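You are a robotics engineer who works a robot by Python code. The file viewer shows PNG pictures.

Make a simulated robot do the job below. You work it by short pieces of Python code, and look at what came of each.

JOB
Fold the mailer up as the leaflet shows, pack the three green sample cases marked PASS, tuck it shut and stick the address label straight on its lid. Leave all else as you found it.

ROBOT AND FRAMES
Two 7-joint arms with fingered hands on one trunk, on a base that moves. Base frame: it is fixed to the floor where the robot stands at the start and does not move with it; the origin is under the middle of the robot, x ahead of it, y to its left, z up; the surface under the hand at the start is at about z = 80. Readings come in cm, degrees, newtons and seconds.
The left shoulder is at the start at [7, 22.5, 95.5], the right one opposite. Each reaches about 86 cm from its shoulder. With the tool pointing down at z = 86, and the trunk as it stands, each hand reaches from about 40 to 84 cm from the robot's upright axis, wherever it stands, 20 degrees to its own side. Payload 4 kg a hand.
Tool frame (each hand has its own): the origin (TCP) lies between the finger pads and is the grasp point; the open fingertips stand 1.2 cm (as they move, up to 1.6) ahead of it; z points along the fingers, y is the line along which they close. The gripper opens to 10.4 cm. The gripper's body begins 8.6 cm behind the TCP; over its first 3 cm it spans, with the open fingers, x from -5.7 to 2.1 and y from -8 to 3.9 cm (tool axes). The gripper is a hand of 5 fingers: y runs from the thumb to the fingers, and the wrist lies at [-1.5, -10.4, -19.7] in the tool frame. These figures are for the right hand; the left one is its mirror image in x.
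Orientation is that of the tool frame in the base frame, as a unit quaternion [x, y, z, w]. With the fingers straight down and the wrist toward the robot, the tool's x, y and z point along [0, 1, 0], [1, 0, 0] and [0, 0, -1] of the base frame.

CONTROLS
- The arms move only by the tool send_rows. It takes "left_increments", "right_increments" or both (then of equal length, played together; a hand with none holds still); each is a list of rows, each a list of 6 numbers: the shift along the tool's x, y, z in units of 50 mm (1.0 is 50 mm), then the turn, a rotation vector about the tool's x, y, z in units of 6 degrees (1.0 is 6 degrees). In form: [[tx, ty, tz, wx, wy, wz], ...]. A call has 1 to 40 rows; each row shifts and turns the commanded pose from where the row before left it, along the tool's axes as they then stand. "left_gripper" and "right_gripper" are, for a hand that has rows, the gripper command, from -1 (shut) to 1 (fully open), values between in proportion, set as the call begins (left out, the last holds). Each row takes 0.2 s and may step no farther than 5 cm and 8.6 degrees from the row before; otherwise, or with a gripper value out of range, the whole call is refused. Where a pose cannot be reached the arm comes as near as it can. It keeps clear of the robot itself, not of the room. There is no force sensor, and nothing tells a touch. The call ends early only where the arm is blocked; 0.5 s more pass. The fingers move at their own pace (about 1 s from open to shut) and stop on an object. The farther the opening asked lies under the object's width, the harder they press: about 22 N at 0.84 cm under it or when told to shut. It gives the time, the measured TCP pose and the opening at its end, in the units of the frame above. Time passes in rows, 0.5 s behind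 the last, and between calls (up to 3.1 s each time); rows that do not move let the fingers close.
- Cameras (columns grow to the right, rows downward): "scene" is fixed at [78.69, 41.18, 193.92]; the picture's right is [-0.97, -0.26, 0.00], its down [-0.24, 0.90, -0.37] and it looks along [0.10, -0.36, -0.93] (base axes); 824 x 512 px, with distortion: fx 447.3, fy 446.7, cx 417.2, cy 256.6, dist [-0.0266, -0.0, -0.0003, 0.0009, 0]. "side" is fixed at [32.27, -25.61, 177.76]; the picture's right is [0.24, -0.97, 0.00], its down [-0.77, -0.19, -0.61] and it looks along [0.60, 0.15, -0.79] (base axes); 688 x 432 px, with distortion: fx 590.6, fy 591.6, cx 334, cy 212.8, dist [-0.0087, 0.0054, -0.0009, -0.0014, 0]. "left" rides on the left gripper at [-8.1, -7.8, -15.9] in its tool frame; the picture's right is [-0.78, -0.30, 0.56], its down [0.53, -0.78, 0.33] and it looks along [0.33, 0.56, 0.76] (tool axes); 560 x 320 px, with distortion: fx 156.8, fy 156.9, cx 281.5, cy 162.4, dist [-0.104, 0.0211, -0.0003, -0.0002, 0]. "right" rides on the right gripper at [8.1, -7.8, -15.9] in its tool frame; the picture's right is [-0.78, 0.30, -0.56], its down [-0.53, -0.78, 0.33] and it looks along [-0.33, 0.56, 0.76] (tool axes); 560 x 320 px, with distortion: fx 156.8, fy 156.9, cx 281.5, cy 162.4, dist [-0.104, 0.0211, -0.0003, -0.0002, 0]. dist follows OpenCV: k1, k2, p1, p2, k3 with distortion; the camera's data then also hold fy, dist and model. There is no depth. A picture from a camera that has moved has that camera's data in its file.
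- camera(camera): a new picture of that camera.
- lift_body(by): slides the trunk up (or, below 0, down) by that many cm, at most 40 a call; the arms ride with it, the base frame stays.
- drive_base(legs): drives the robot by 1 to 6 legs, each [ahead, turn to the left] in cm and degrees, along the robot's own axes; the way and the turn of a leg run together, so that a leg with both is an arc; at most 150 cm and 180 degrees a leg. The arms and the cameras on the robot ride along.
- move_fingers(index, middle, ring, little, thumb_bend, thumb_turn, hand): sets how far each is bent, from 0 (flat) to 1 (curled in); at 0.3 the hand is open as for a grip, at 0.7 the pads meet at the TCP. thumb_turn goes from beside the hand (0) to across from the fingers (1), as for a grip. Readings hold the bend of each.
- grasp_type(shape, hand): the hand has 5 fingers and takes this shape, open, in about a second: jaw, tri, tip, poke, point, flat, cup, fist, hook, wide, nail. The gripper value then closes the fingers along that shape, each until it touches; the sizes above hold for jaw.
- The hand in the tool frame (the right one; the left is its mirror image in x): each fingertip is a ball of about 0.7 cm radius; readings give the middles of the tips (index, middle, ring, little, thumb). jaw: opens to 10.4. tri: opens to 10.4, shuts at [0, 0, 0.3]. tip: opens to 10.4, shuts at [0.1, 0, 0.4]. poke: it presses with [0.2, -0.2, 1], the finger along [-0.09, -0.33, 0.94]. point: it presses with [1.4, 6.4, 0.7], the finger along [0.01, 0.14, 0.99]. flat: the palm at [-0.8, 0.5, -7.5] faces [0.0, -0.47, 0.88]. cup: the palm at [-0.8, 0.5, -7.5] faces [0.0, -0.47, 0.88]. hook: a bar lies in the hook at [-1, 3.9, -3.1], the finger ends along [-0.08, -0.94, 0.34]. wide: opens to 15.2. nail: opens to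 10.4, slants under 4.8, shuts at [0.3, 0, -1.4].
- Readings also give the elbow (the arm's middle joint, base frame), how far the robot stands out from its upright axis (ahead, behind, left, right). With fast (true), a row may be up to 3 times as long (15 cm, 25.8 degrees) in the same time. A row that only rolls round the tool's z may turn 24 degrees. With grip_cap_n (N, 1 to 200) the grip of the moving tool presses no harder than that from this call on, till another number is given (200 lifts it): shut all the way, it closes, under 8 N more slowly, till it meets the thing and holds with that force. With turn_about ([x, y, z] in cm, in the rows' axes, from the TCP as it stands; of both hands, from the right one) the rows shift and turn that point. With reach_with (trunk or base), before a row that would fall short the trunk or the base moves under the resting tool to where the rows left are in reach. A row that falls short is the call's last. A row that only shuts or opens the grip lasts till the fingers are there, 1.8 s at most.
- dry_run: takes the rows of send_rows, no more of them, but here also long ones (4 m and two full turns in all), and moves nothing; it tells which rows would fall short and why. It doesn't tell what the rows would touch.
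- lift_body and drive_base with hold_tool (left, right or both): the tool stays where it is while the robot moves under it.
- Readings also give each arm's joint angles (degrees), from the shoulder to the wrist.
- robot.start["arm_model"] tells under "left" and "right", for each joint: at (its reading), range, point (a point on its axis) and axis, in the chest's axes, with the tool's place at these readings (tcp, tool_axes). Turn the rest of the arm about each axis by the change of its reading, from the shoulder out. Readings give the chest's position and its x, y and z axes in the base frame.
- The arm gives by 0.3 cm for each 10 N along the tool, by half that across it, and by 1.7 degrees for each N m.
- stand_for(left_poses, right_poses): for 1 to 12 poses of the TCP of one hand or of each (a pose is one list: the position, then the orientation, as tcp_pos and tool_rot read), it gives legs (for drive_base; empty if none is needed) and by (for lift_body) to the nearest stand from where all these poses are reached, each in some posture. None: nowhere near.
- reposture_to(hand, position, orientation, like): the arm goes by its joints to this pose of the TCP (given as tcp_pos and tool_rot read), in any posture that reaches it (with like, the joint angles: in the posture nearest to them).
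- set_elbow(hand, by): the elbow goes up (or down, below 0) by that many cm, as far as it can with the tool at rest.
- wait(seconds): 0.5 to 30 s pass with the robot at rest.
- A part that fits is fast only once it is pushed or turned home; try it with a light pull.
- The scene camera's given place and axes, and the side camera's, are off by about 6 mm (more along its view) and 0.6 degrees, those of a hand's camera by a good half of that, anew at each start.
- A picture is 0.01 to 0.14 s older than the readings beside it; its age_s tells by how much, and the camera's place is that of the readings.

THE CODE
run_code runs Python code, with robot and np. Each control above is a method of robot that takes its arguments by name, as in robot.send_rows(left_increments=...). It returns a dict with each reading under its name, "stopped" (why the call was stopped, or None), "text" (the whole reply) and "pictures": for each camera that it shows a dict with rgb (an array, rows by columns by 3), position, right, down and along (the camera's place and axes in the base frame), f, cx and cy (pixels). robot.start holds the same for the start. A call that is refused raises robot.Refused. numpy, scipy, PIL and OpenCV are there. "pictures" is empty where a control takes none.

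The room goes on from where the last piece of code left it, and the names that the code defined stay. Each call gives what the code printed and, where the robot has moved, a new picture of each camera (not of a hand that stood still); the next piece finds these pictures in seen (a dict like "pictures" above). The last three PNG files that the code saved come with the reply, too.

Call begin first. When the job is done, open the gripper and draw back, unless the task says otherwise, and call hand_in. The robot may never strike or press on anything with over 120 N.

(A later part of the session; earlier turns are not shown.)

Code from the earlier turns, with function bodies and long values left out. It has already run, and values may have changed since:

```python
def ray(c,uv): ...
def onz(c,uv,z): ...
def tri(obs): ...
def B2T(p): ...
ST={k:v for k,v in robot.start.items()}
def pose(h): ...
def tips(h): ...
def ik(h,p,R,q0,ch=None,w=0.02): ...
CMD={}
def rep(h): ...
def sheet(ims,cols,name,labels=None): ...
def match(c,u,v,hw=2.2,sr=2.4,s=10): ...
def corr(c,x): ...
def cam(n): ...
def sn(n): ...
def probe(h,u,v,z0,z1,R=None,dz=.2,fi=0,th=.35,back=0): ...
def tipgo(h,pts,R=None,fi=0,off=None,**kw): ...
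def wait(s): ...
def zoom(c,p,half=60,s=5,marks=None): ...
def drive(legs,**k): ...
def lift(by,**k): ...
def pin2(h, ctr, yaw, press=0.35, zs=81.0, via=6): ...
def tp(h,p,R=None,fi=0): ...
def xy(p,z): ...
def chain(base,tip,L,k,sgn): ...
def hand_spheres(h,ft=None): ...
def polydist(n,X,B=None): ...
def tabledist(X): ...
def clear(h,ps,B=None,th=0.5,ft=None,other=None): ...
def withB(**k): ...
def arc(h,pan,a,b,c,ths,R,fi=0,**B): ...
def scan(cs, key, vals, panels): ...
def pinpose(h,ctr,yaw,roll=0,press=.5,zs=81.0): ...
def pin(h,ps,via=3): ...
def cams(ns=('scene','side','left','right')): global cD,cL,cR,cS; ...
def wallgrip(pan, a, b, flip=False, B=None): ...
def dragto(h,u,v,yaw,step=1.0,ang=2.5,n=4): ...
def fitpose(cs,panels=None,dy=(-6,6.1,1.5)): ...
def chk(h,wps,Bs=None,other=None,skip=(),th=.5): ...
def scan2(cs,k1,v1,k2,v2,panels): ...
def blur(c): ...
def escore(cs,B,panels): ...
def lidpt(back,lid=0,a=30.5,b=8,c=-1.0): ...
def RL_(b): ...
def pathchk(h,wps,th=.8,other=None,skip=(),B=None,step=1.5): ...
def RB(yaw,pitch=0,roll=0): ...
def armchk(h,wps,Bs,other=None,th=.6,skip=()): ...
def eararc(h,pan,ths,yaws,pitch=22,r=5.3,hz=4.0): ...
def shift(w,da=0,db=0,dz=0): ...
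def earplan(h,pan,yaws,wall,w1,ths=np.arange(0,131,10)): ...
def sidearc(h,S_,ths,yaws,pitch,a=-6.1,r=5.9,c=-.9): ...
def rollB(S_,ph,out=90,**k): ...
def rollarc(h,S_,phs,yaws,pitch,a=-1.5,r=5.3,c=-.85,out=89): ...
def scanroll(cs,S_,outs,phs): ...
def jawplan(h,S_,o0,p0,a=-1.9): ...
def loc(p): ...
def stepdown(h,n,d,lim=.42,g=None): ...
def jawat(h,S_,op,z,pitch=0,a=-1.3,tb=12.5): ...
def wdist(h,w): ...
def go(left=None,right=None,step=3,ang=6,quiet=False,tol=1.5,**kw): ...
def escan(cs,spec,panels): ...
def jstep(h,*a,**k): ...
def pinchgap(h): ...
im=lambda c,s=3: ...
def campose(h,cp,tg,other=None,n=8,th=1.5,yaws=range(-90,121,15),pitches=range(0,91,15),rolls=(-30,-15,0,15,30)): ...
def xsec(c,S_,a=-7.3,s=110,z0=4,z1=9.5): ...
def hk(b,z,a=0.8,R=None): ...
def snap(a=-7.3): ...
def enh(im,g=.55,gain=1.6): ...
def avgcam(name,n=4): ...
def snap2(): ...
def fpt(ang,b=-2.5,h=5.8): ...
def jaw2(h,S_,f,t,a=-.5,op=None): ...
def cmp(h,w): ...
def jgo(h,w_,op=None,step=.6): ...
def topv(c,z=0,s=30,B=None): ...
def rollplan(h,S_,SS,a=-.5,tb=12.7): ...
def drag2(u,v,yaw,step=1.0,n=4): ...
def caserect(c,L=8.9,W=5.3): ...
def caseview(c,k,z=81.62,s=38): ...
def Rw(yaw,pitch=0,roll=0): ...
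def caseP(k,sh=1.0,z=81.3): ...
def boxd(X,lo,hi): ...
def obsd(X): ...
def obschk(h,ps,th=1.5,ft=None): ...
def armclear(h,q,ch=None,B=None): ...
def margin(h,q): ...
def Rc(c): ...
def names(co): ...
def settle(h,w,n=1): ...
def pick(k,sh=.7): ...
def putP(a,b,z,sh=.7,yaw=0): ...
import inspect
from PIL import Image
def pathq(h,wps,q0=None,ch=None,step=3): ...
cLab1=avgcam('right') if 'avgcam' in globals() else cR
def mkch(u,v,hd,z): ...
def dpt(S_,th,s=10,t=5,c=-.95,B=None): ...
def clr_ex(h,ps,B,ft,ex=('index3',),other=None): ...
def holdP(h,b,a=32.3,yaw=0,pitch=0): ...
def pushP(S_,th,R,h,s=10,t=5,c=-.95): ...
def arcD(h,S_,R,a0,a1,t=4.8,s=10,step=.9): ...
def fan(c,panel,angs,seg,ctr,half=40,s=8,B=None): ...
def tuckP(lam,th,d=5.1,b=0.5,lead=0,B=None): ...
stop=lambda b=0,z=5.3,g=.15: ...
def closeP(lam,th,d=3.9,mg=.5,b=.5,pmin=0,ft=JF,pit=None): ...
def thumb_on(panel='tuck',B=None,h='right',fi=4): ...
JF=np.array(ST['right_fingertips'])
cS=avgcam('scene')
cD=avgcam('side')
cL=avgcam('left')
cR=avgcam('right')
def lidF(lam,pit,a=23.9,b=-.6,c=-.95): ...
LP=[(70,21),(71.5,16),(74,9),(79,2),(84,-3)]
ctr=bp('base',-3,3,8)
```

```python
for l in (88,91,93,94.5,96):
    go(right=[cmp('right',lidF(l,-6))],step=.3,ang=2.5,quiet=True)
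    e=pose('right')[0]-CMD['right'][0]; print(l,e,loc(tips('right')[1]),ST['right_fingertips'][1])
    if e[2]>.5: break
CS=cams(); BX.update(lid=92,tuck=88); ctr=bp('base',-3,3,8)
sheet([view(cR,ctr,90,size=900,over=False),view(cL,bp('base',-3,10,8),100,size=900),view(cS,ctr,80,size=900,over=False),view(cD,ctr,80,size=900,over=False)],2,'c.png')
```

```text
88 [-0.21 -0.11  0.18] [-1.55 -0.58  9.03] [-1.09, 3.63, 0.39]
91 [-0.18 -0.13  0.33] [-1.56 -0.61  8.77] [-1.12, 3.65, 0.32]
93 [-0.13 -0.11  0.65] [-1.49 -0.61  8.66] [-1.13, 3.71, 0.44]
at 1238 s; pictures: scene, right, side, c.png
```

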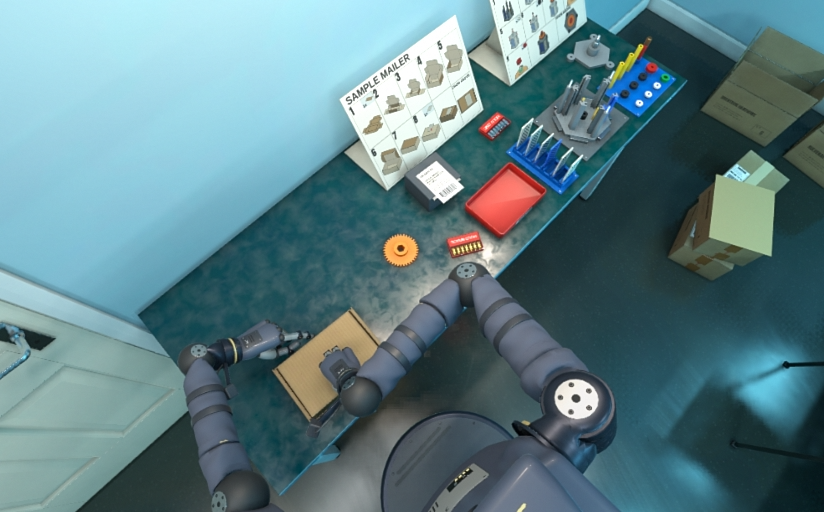

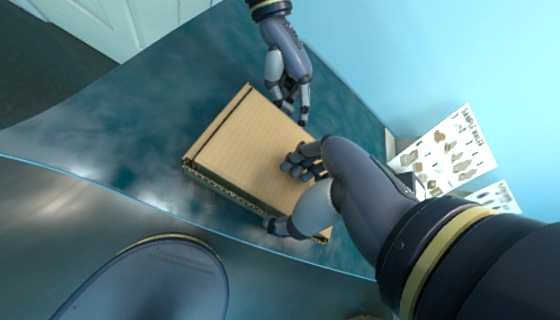

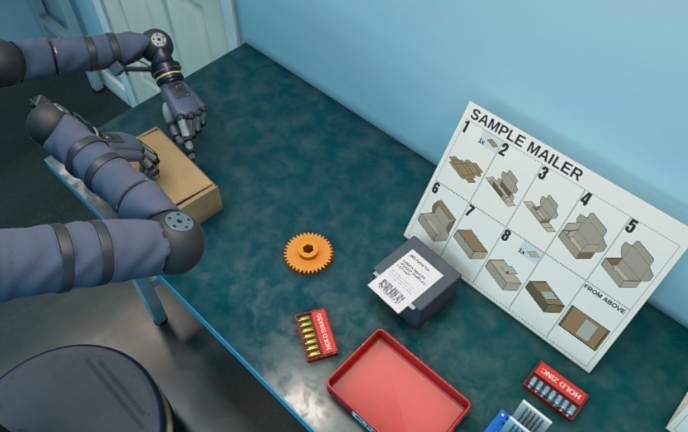

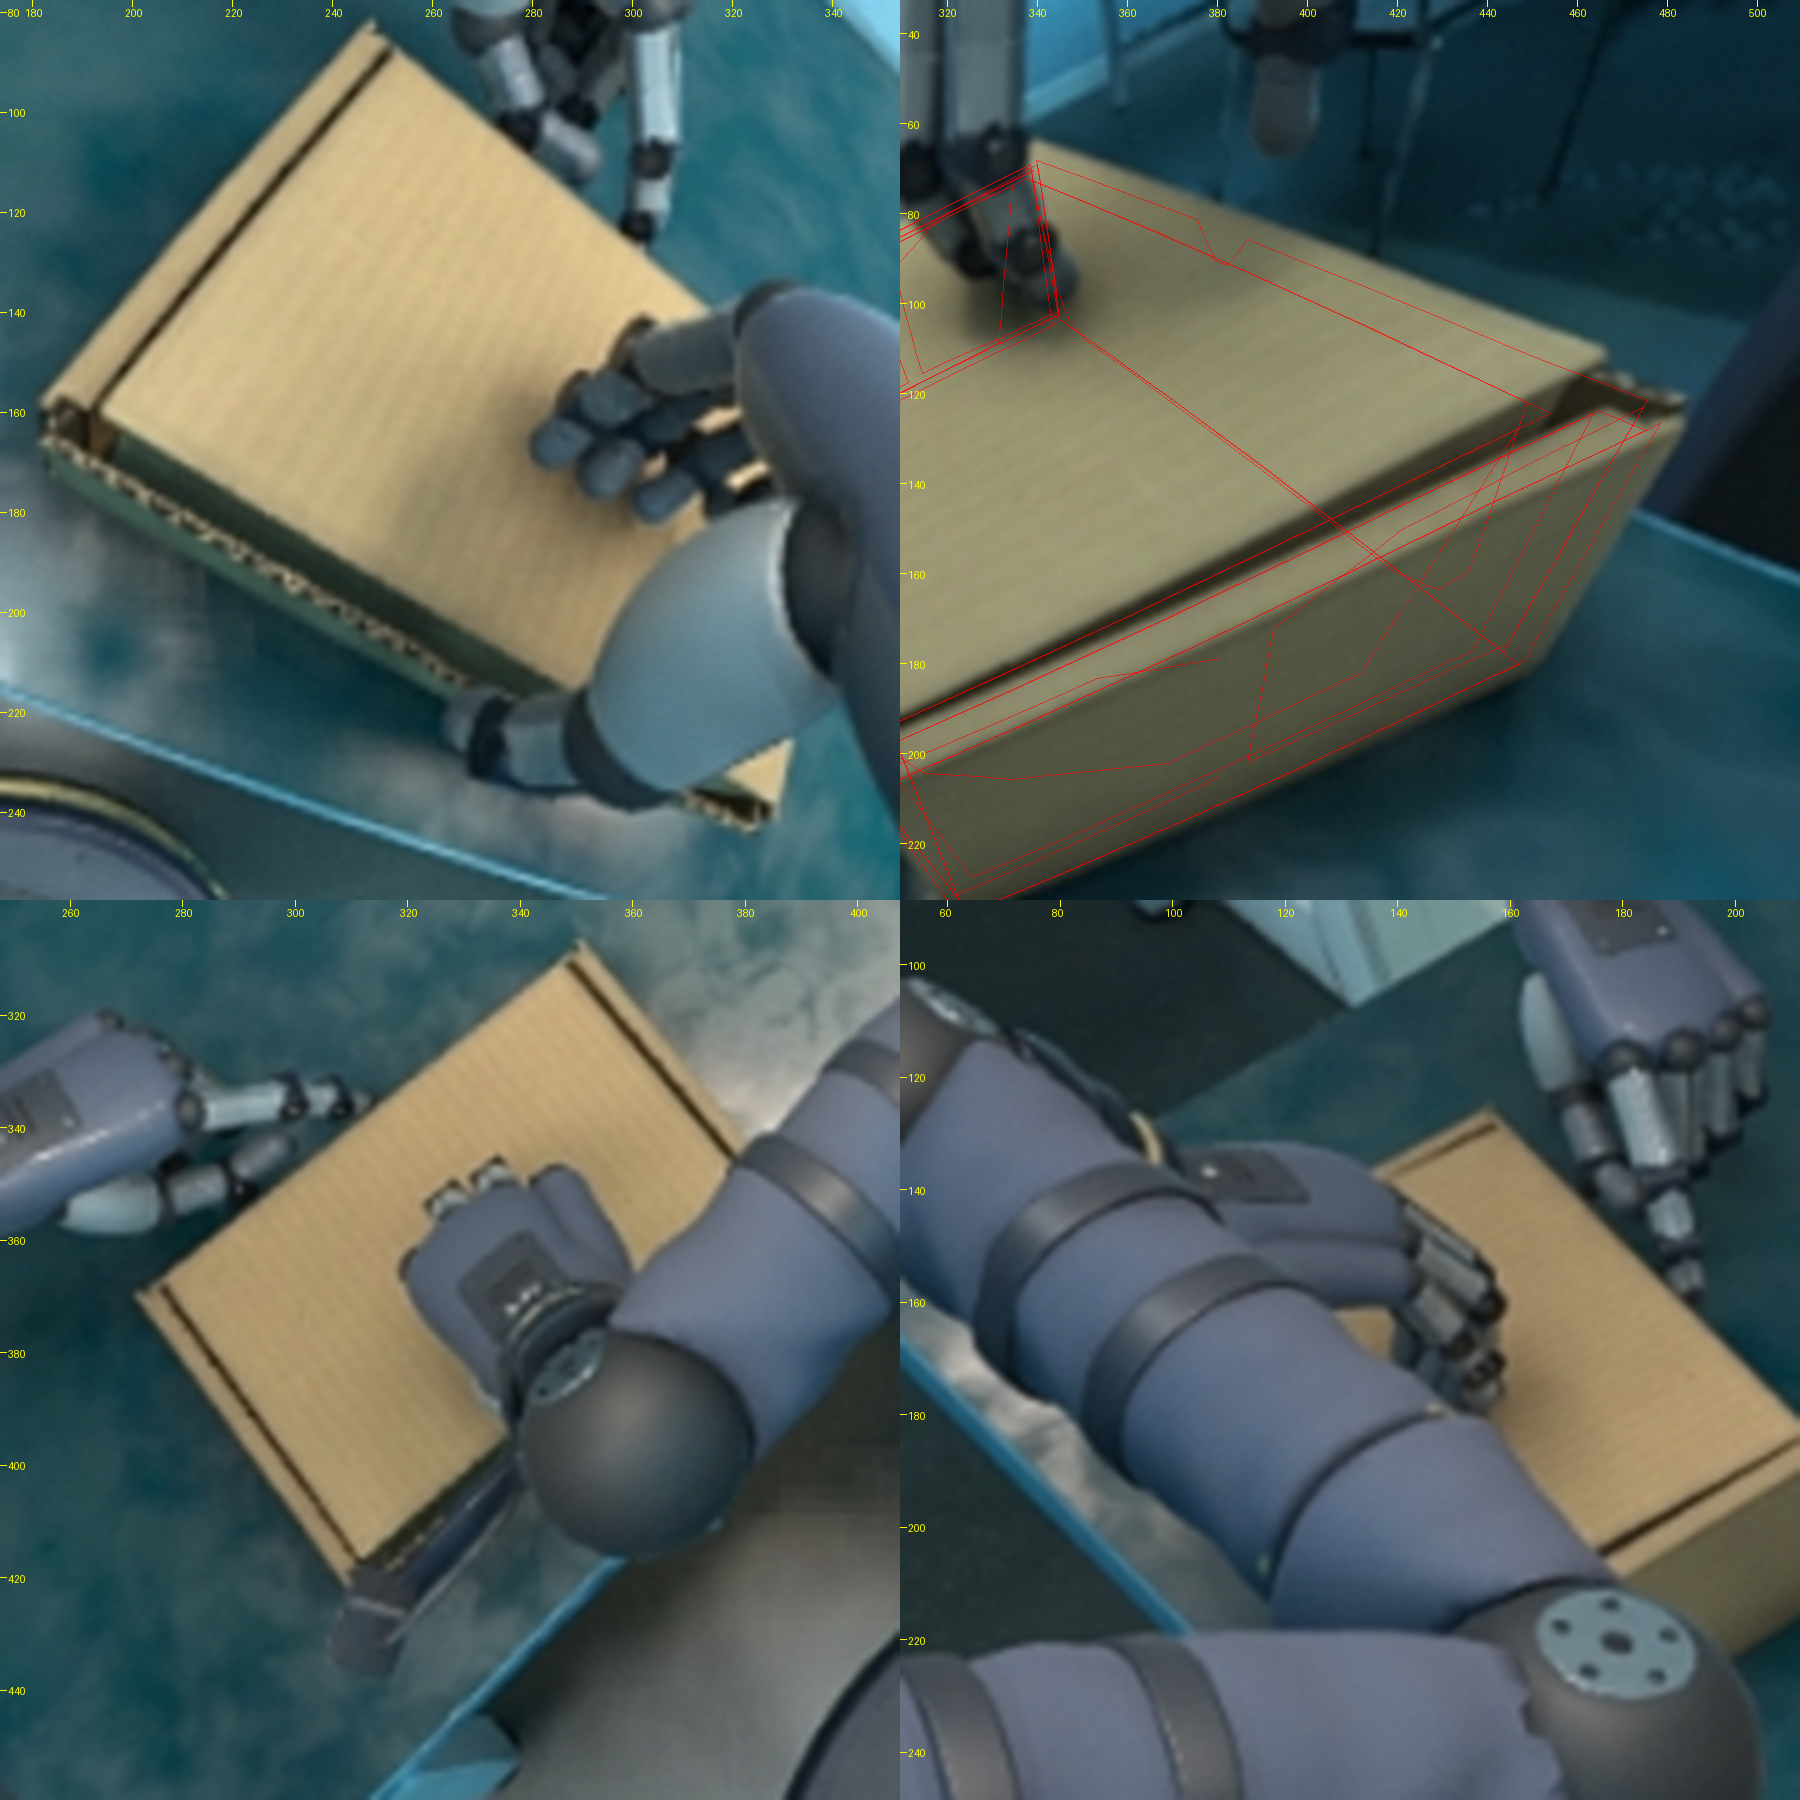

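```python
cL=avgcam('left'); cR=avgcam('right')
a=zoom(cL,bp('base',-6.8,10.8,7.5),30,15); b=zoom(cR,bp('base',-6.8,10.8,7.5),20,22.5)
c=zoom(cL,bp('base',7.4,10.8,7.5),30,15); d=zoom(cR,bp('base',7.4,10.8,7.5),20,22.5)
print([i.info['o'] for i in (a,b,c,d)])
sheet([enh(a,.8,1.2),b,enh(c,.8,1.2),d],2,'c.png')
```

```text
(obs)
[(429, 92, 15), (172, 140, 22.5), (270, 167, 15), (230, 67, 22.5)]
at 1238 s; pictures: c.png
```

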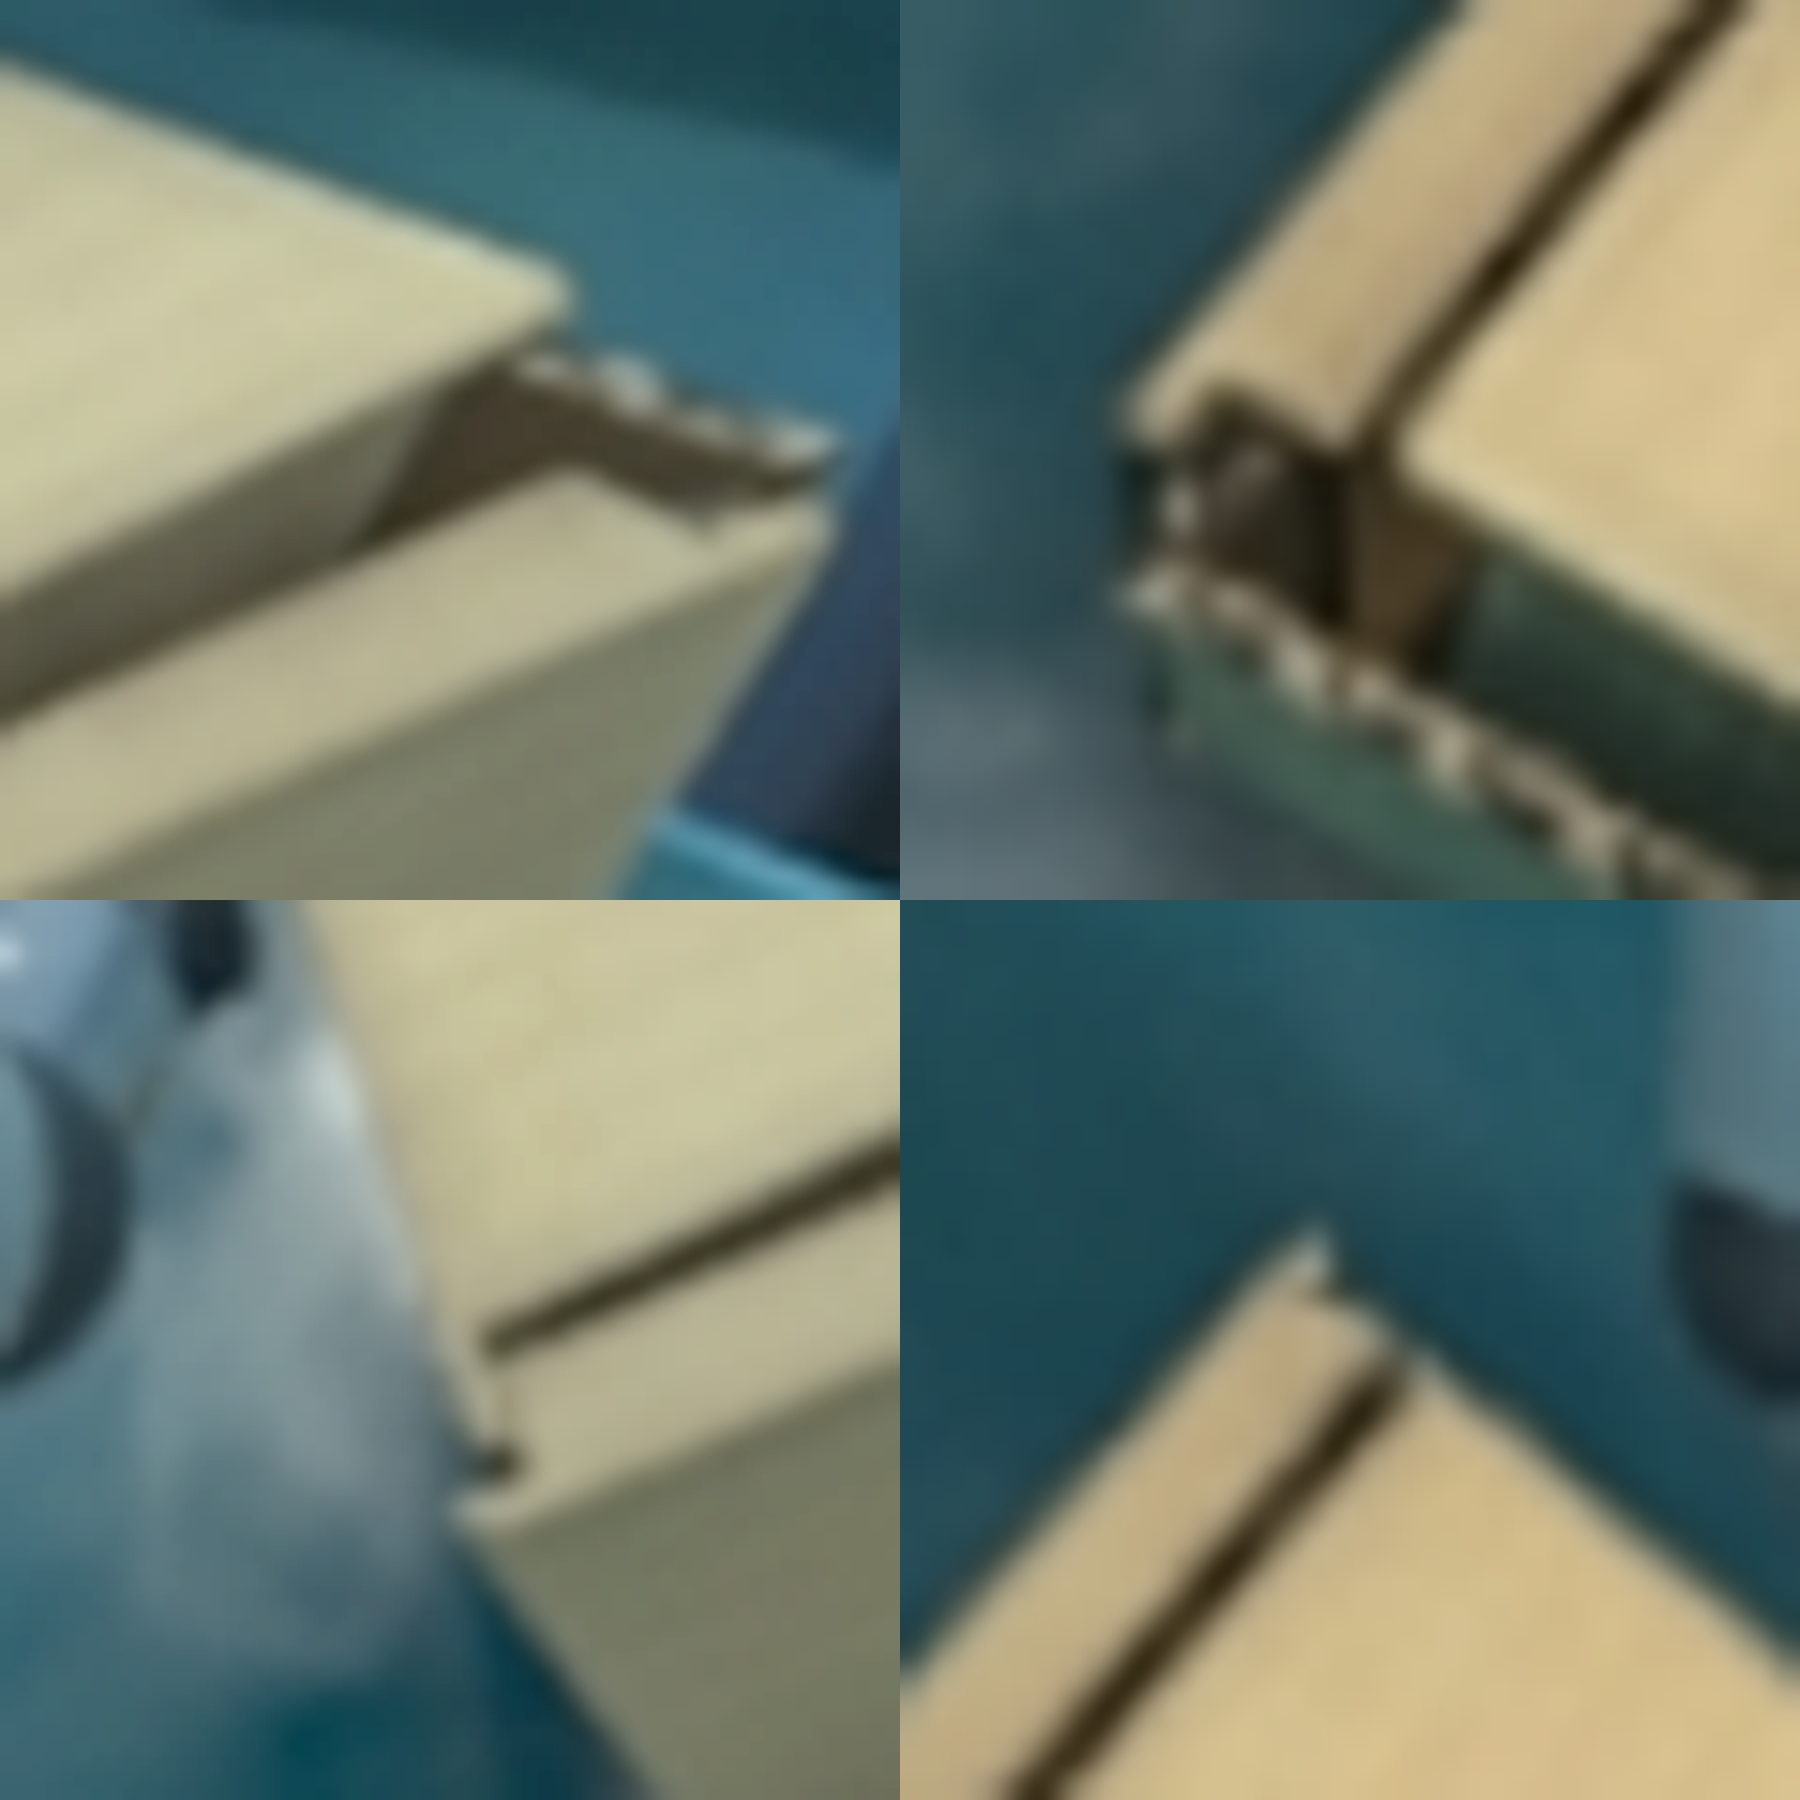

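```python
pts={'lid FL':((466.7,111.3),(194.0,160.2)),'rim F in':((467.3,123.3),(191.8,160)),'rim F out':((484.7,126),(182,158.7)),'front top':((484.7,121.3),(182,166.4)),'gap back':((302.7,196.7),(252.2,88.1)),'out back':((300.3,207.7),(248.7,81.9))}
for k,(a,b) in pts.items():
    X,e=tri([(cL,np.array(a)-.5),(cR,np.array(b)-.5)]); print(k,loc(B2T(X)),np.round(e,2))
```

```text
lid FL [-6.96 10.69  8.51] [0.1 0.1]
rim F in [-6.88 11.04  7.64] [0.16 0.16]
rim F out [-7.28 11.89  7.61] [0.12 0.12]
front top [-7.94 11.43  7.43] [0.11 0.11]
gap back [ 7.3  10.67  7.58] [0.12 0.12]
out back [ 7.76 11.63  7.7 ] [0.11 0.11]
at 1238 s; pictures: none, as the robot has not moved
```

```python
cL0=cL
go(right=[(CMD['right'][0]+[0,0,1.0],CMD['right'][1])],step=.25,quiet=True)
go(right=[(CMD['right'][0]+[0,0,2.0],CMD['right'][1])],step=.5); wait(2)
cL=avgcam('left'); cR=avgcam('right')
P_=bp('base',-4,10.8,7.5)
sheet([enh(zoom(cL0,P_,(70,45),7),.8,1.2),enh(zoom(cL,P_,(70,45),7),.8,1.2)],2,'c.png')
```

```text
right at [67.84 78.88 92.3 ] err [-0.28 -0.09  0.19] rot [0.15 0.3  0.19] open 5.97
at 1242 s; pictures: scene, right, side, c.png
```

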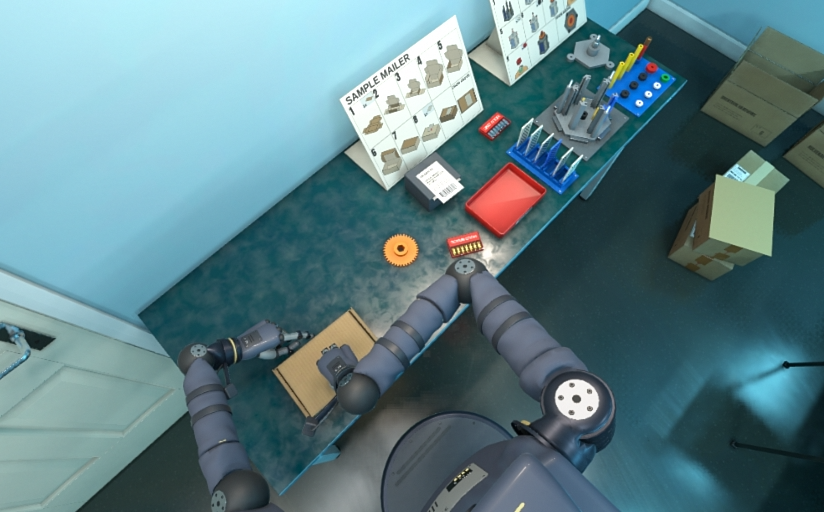

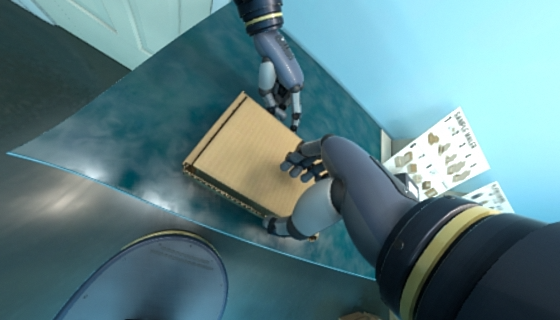

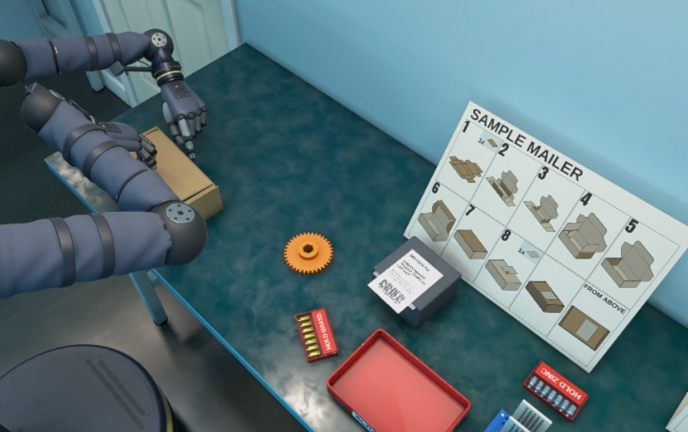

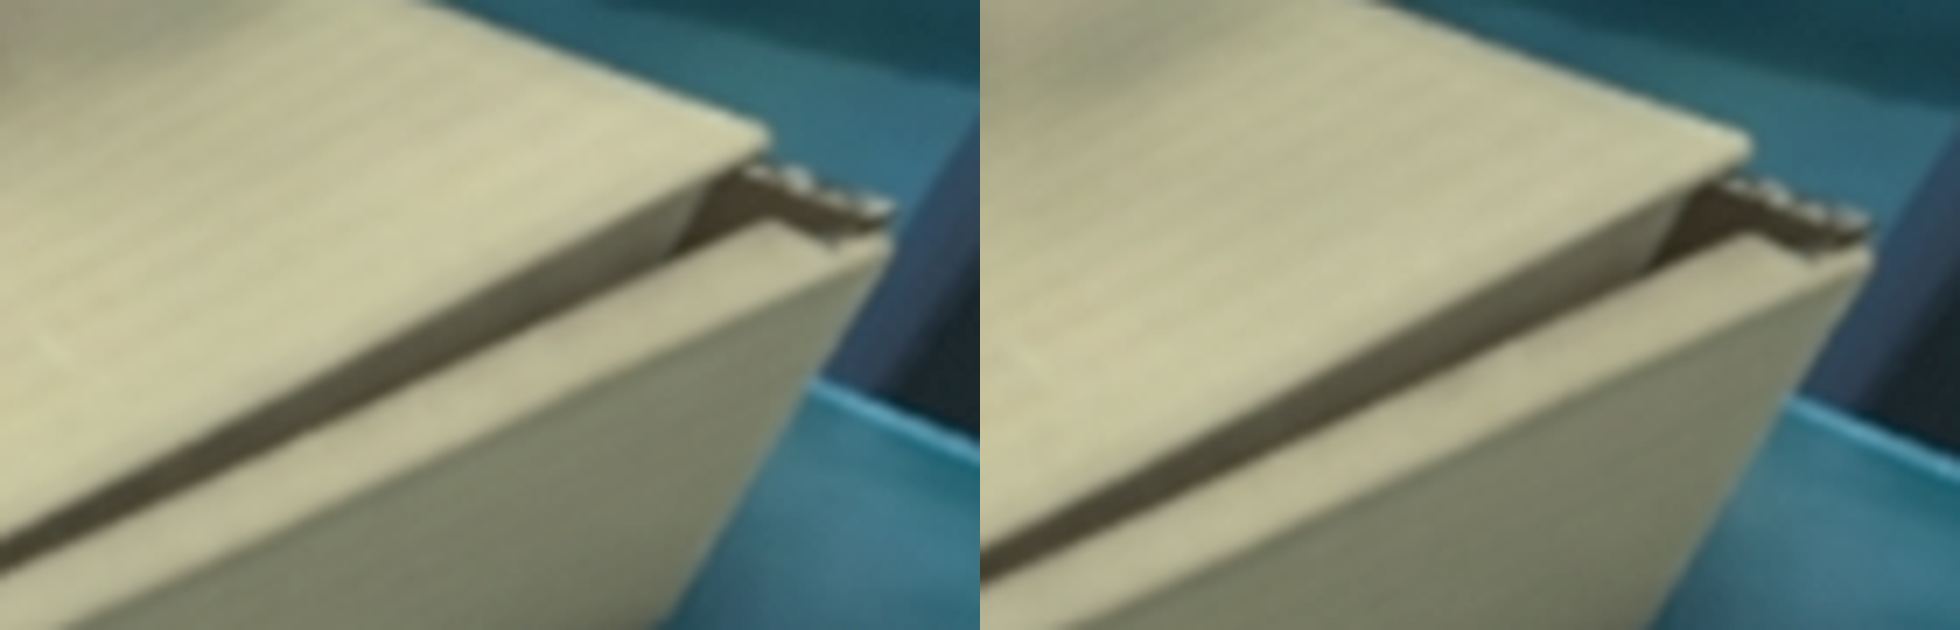

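```python
R=RB(0,-6)
def fpos(a,b,z,R=R,fi=1): return (bp('base',a,b,z)-R@JF[fi],R)
go(right=[cmp('right',fpos(-5.4,-.9,11)),cmp('right',fpos(-5.4,-.9,9.6))],step=1,quiet=True)
log=[]
for z in (9.2,9.0,8.8,8.6,8.4,8.2,8.0):
    go(right=[cmp('right',fpos(-5.4,-.9,z))],step=.2,quiet=True)
    e=pose('right')[0]-CMD['right'][0]; t=loc(tips('right')[1]); print(z,e,t,ST['right_fingertips'][1],ST['right_fingertips'][0])
    if e[2]>.9: break
cL=avgcam('left'); cR=avgcam('right')
sheet([enh(zoom(cL0,P_,(70,45),7),.8,1.2),enh(zoom(cL,P_,(70,45),7),.8,1.2)],2,'c.png')
```

```text
9.2 [-0.33 -0.03  0.18] [-5.44 -0.84  9.36] [-1.13, 3.71, 0.44] [0.6, 3.67, 0.44]
9.0 [-0.23 -0.02  0.16] [-5.34 -0.83  9.14] [-1.13, 3.71, 0.44] [0.6, 3.67, 0.44]
8.8 [-0.28 -0.21  0.22] [-5.39 -1.02  9.  ] [-1.13, 3.71, 0.44] [0.6, 3.67, 0.44]
8.6 [-0.25 -0.2   0.37] [-5.35 -1.01  8.97] [-1.13, 3.71, 0.44] [0.6, 3.67, 0.44]
8.4 [-0.11 -0.06  0.45] [-5.3  -0.87  8.91] [-1.14, 3.62, 0.41] [0.6, 3.67, 0.44]
8.2 [-0.2  -0.16  0.62] [-5.38 -0.98  8.88] [-1.14, 3.62, 0.41] [0.63, 3.6, 0.33]
8.0 [-0.16 -0.06  0.8 ] [-5.34 -0.89  8.89] [-1.14, 3.62, 0.41] [0.63, 3.6, 0.33]
at 1248 s; pictures: scene, right, side, c.png
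```

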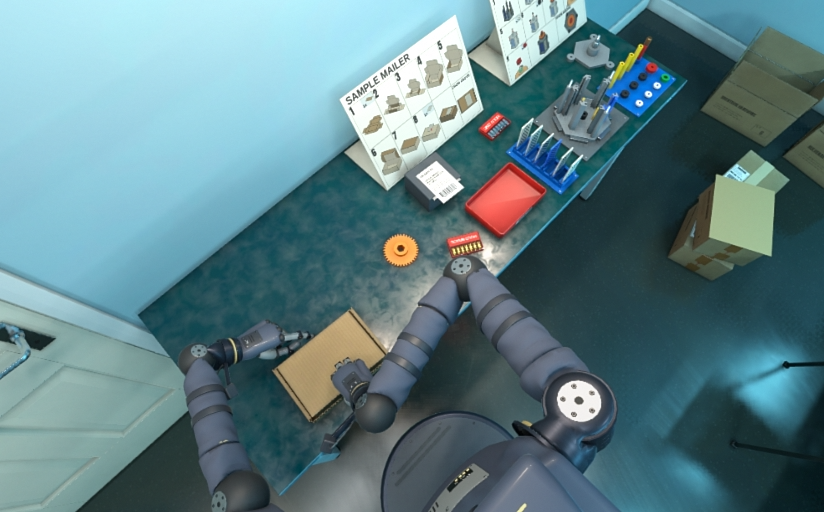

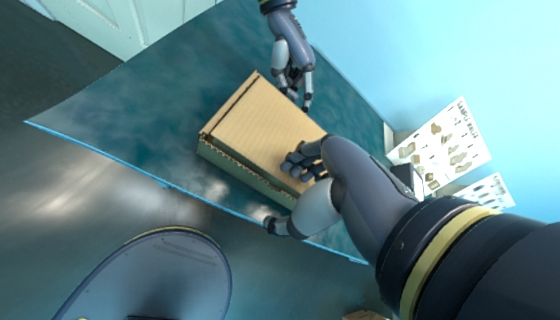

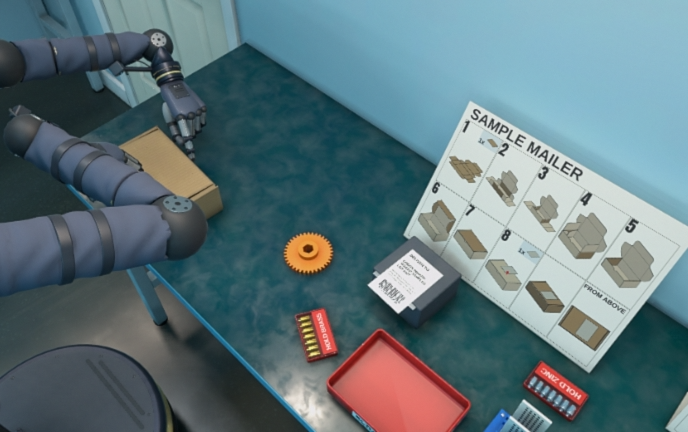

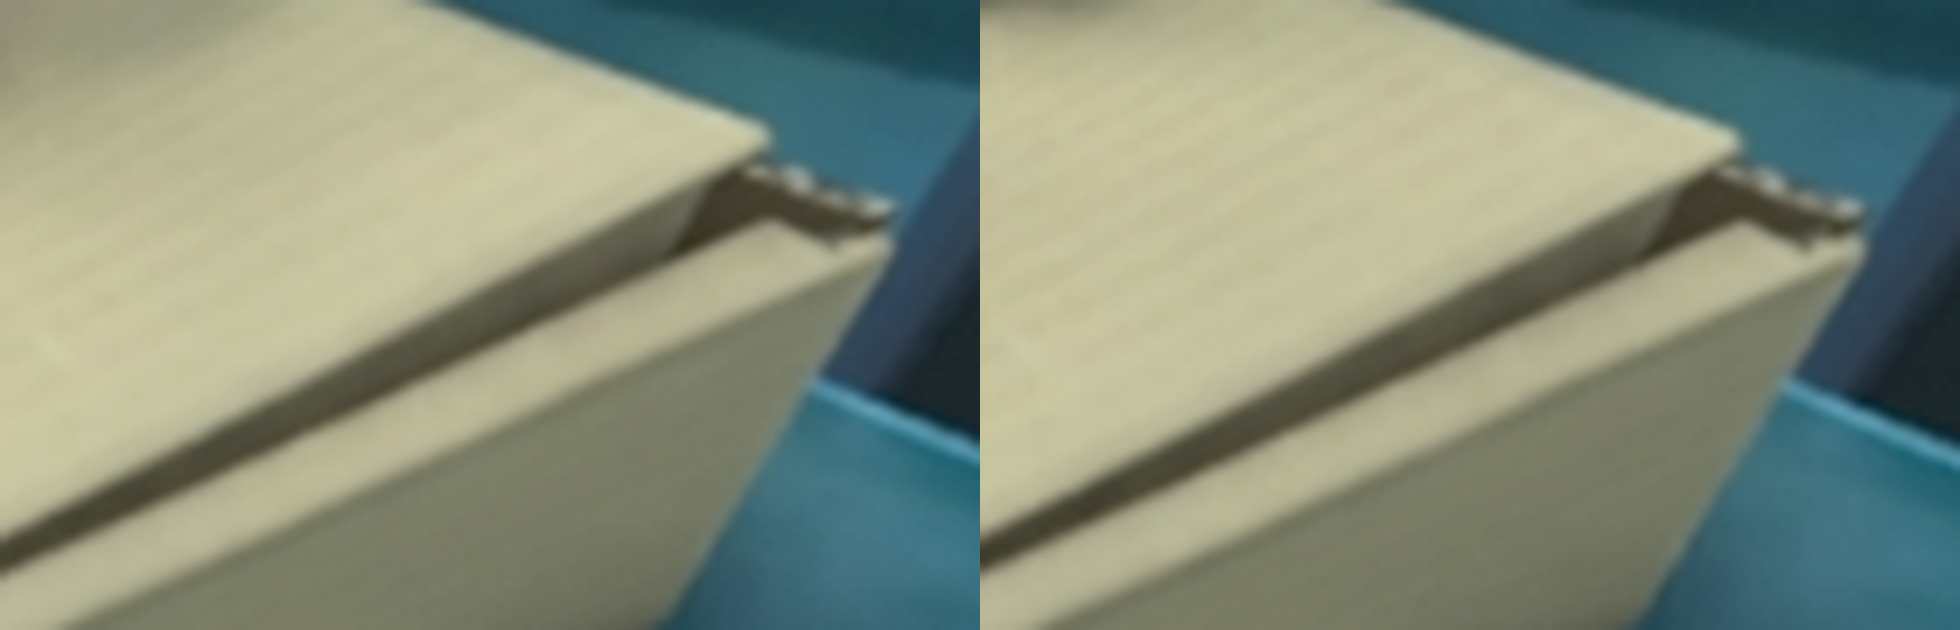

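```python
rep('right')
go(right=[(CMD['right'][0]+[0,0,1.2],CMD['right'][1])],step=.3,quiet=True)
go(right=[(CMD['right'][0]+[0,0,4],CMD['right'][1])],step=1)
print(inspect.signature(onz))
cS=cam('scene')
for uv in [(301.4,381.6),(314.4,400.6),(361.4,335.6),(373.4,351.6)]:
    d=ray(cS,[np.array(uv)-.5])[0]; o=np.array(cS['position']); X=o+d*(81.8-o[2])/d[2]; print(loc(B2T(X)))
Image.fromarray(cLab1['rgb']).crop((0,0,330,140)).resize((1980,840),Image.LANCZOS).save('c.png')
```

```text
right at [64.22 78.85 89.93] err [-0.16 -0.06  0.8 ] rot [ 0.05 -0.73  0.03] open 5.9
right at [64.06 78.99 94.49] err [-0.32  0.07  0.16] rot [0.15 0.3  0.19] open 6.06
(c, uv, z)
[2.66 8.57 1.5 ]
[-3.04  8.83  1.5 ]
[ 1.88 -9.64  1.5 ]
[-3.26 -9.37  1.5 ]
at 1250 s; pictures: scene, right, side, c.png
```

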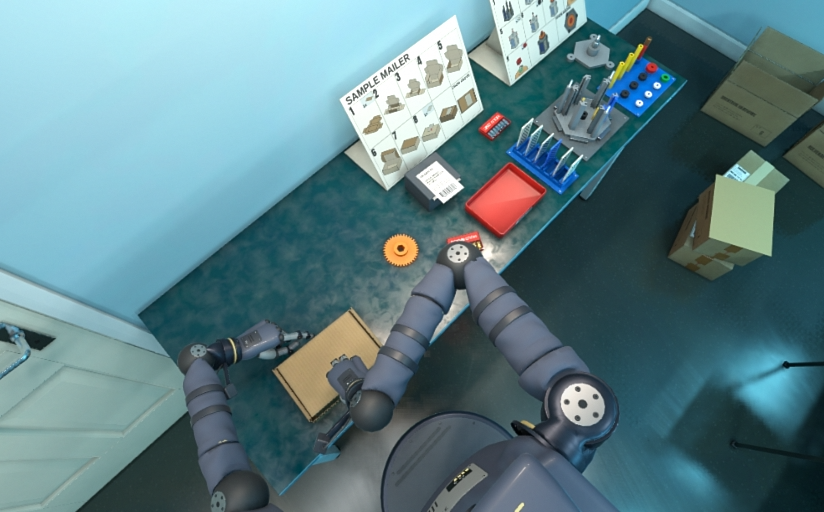

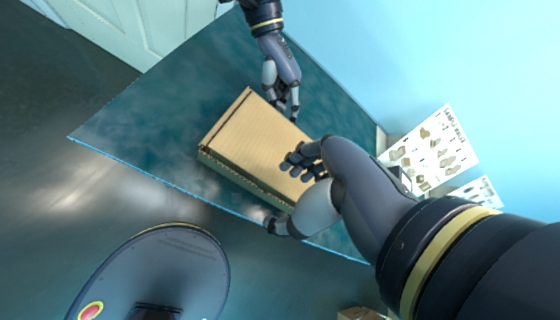

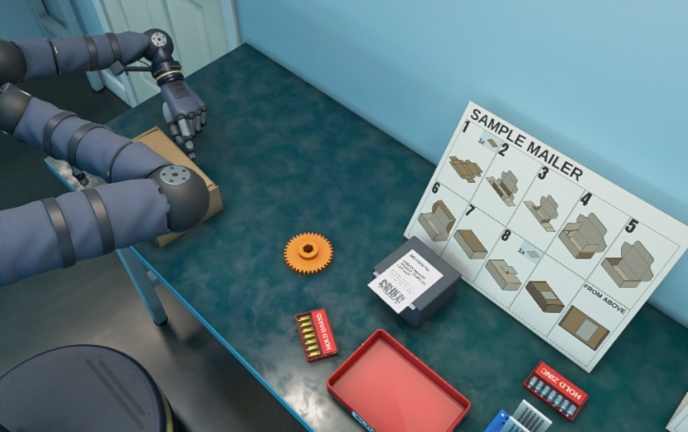

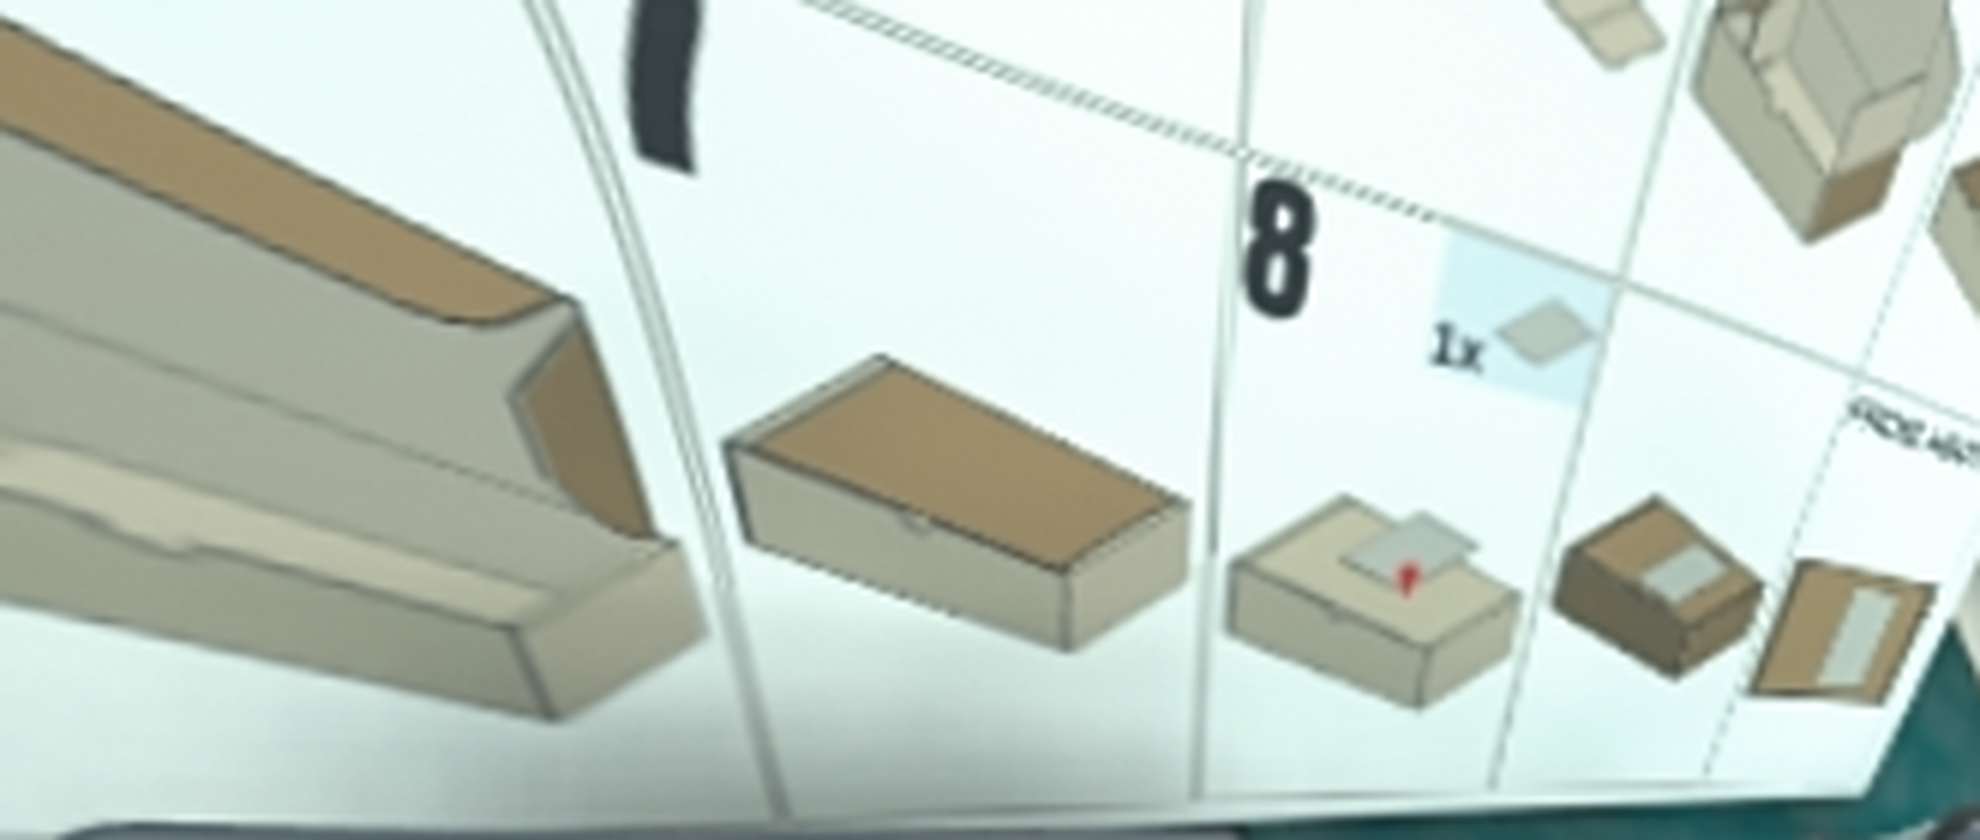

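```python
CAMO={'right':np.array([8.1,-7.8,-15.9]),'left':np.array([-8.1,-7.8,-15.9])}
def camP(h,a,b,z,R): return (bp('base',a,b,z)-R@CAMO[h],R)
for ori in [(0,0),(0,15),(20,10),(30,15),(30,25),(45,15)]:
    R=RB(*ori); w=camP('right',-12.9,-11.1,18,R); q,e=ik('right',w[0],w[1],np.array(ST['right_joint angles']))
    print(ori,w[0].round(1),round(e,2),margin('right',q),clear('right',w,th=2.5),obschk('right',w,3),armclear('right',q)[:2])
```

```text
(0, 0) [66.7 59.2 82.4] 0.0 (4, 15) {('thumb3', 'table'): 1.3, ('middle3', 'table'): 1.2, ('ring3', 'table'): 1.6, ('index3', 'table'): 1.1} {} ('front', 14.2)
(0, 15) [70.6 58.9 85. ] 0.0 (4, 14) {} {} ('front', 14.0)
(20, 10) [71.8 62.9 84. ] 0.0 (4, 20) {('index3', 'lid'): 2.2, ('index2', 'lid'): 1.9, ('index1', 'lid'): 2.0, ('index3', 'beR'): 1.1, ('middle2', 'beR'): 2.5, ('index2', 'beR'): 1.1, ('index1', 'beR'): 1.6, ('index3', 'dustR'): 1.9, ('index2', 'dustR'): 1.8, ('index1', 'dustR'): 2.0, ('index2', 'outR'): 0.7, ('middle2', 'outR'): 2.1, ('middle3', 'outR'): 2.1, ('index3', 'outR'): 0.7, ('index1', 'outR'): 1.0, ('middle1', 'outR'): 2.3, ('index2', 'rimR'): 0.7, ('middle2', 'rimR'): 2.1, ('index3', 'rimR'): 1.3, ('index1', 'rimR'): 1.0, ('middle1', 'rimR'): 2.3, ('index3', 'inR'): 1.4, ('index2', 'inR'): 1.4, ('index1', 'inR'): 1.7, ('thumb3', 'table'): 2.2} {} ('outR', 13.1)
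(30, 15) [73.5 65.7 85. ] 0.0 (4, 23) {('middle2', 'back'): 1.1, ('ring3', 'back'): 1.4, ('ring2', 'back'): 1.4, ('little3', 'back'): 2.4, ('middle3', 'back'): 1.1, ('middle1', 'back'): 2.5, ('index2', 'lid'): -0.6, ('middle2', 'lid'): -0.2, ('ring2', 'lid'): 1.5, ('ring3', 'lid'): 1.5, ('middle3', 'lid'): -0.2, ('index3', 'lid'): -0.6, ('index1', 'lid'): 1.3, ('middle1', 'lid'): 1.8, ('thumb3', 'feR'): 2.0, ('thumb2', 'feR'): 2.4, ('index2', 'beR'): 0.5, ('middle2', 'beR'): -0.7, ('ring2', 'beR'): 0.8, ('ring3', 'beR'): 0.8, ('little3', 'beR'): 2.2, ('middle3', 'beR'): -0.8, ('index3', 'beR'): 0.5, ('index1', 'beR'): 1.8, ('middle1', 'beR'): 1.9, ('index2', 'dustR'): -0.3, ('middle2', 'dustR'): -0.3, ('ring2', 'dustR'): 1.5, ('ring3', 'dustR'): 1.5, ('middle3', 'dustR'): -0.3, ('index3', 'dustR'): -0.3, ('index1', 'dustR'): 1.3, ('middle1', 'dustR'): 1.8, ('thumb3', 'outR'): 1.6, ('thumb1', 'outR'): 2.1, ('index2', 'outR'): 0.8, ('middle2', 'outR'): -0.3, ('ring2', 'outR'): 0.3, ('ring3', 'outR'): 0.3, ('little3', 'outR'): 1.8, ('middle3', 'outR'): -0.6, ('thumb2', 'outR'): 2.0, ('ring1', 'outR'): 2.3, ('index3', 'outR'): 0.9, ('index1', 'outR'): 1.7, ('middle1', 'outR'): 1.7, ('thumb1', 'rimR'): 2.1, ('index2', 'rimR'): 0.1, ('middle2', 'rimR'): -0.6, ('ring2', 'rimR'): 0.3, ('ring3', 'rimR'): 0.3, ('little3', 'rimR'): 1.8, ('middle3', 'rimR'): -0.6, ('thumb2', 'rimR'): 2.0, ('ring1', 'rimR'): 2.3, ('index3', 'rimR'): 0.2, ('index1', 'rimR'): 1.4, ('middle1', 'rimR'): 1.7, ('thumb3', 'inR'): 2.4, ('index2', 'inR'): 0.1, ('middle2', 'inR'): -0.7, ('ring2', 'inR'): 1.1, ('ring3', 'inR'): 1.1, ('middle3', 'inR'): -0.7, ('index3', 'inR'): 0.1, ('index1', 'inR'): 1.4, ('middle1', 'inR'): 1.7} {} ('outR', 12.5)
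(30, 25) [75.4 66.6 87.2] 0.0 (4, 23) {('middle2', 'back'): 1.9, ('ring3', 'back'): 0.7, ('ring2', 'back'): 2.3, ('little3', 'back'): 2.5, ('middle3', 'back'): 0.5, ('index3', 'back'): 1.2, ('thumb3', 'lid'): 2.1, ('index2', 'lid'): 1.7, ('middle2', 'lid'): 1.8, ('ring3', 'lid'): 1.1, ('middle3', 'lid'): 0.1, ('thumb2', 'lid'): 2.2, ('index3', 'lid'): -0.1, ('thumb3', 'feR'): 1.0, ('thumb2', 'feR'): 1.5, ('thumb3', 'beR'): 0.8, ('middle2', 'beR'): 2.2, ('ring3', 'beR'): 0.8, ('ring2', 'beR'): 2.5, ('middle3', 'beR'): 0.5, ('thumb2', 'beR'): 2.3, ('index3', 'beR'): 1.8, ('thumb3', 'dustR'): 1.6, ('index2', 'dustR'): 2.0, ('middle2', 'dustR'): 1.9, ('ring3', 'dustR'): 1.1, ('middle3', 'dustR'): 0.1, ('thumb2', 'dustR'): 2.2, ('index3', 'dustR'): 1.0, ('thumb3', 'outR'): 0.4, ('thumb1', 'outR'): 2.2, ('middle2', 'outR'): 2.2, ('ring3', 'outR'): 0.5, ('ring2', 'outR'): 2.2, ('little3', 'outR'): 2.2, ('middle3', 'outR'): 0.7, ('thumb2', 'outR'): 1.0, ('index3', 'outR'): 2.1, ('thumb3', 'rimR'): 1.0, ('thumb1', 'rimR'): 2.2, ('index2', 'rimR'): 2.3, ('middle2', 'rimR'): 1.9, ('ring2', 'rimR'): 2.2, ('ring3', 'rimR'): 0.5, ('little3', 'rimR'): 2.3, ('middle3', 'rimR'): 0.2, ('thumb2', 'rimR'): 1.0, ('index3', 'rimR'): 1.4, ('thumb3', 'inR'): 1.1, ('index2', 'inR'): 2.3, ('middle2', 'inR'): 1.9, ('ring2', 'inR'): 2.4, ('ring3', 'inR'): 0.8, ('middle3', 'inR'): 0.2, ('thumb2', 'inR'): 1.8, ('index3', 'inR'): 1.4} {} ('outR', 12.2)
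(45, 15) [73.6 69.4 85. ] 0.0 (4, 27) {('middle2', 'back'): 1.8, ('ring3', 'back'): 1.0, ('ring2', 'back'): 1.0, ('little3', 'back'): 0.3, ('middle3', 'back'): 1.8, ('little2', 'back'): 1.5, ('thumb3', 'lid'): 1.4, ('thumb1', 'lid'): 1.0, ('index2', 'lid'): -0.6, ('middle2', 'lid'): -0.6, ('ring2', 'lid'): -0.6, ('ring3', 'lid'): -0.6, ('little3', 'lid'): -0.5, ('middle3', 'lid'): -0.6, ('thumb2', 'lid'): 0.7, ('ring1', 'lid'): 1.9, ('little2', 'lid'): 0.8, ('index3', 'lid'): -0.6, ('index1', 'lid'): 1.3, ('middle1', 'lid'): 1.7, ('thumb3', 'feR'): -0.8, ('thumb1', 'feR'): 0.6, ('thumb2', 'feR'): -0.2, ('thumb3', 'beR'): 1.1, ('little3', 'beR'): 1.1, ('ring3', 'beR'): 2.4, ('thumb2', 'beR'): 2.3, ('little2', 'beR'): 1.4, ('thumb3', 'dustR'): -0.1, ('thumb1', 'dustR'): 1.0, ('ring2', 'dustR'): 1.8, ('ring3', 'dustR'): 1.6, ('little3', 'dustR'): 0.3, ('thumb2', 'dustR'): 0.6, ('little2', 'dustR'): 0.9, ('thumb3', 'outR'): -0.8, ('thumb1', 'outR'): 0.3, ('little3', 'outR'): 1.4, ('thumb2', 'outR'): -0.6, ('little2', 'outR'): 1.5, ('thumb3', 'rimR'): 0.8, ('thumb1', 'rimR'): 0.3, ('ring2', 'rimR'): 2.2, ('ring3', 'rimR'): 2.2, ('little3', 'rimR'): 0.7, ('thumb2', 'rimR'): -0.5, ('little2', 'rimR'): 1.0, ('little1', 'rimR'): 2.5, ('thumb3', 'inR'): -0.6, ('thumb1', 'inR'): 0.7, ('ring2', 'inR'): 2.2, ('ring3', 'inR'): 2.0, ('little3', 'inR'): 0.7, ('thumb2', 'inR'): 0.2, ('little2', 'inR'): 1.0, ('little1', 'inR'): 2.5} {} ('outR', 11.7)
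at 1250 s; pictures: none, as the robot has not moved
```

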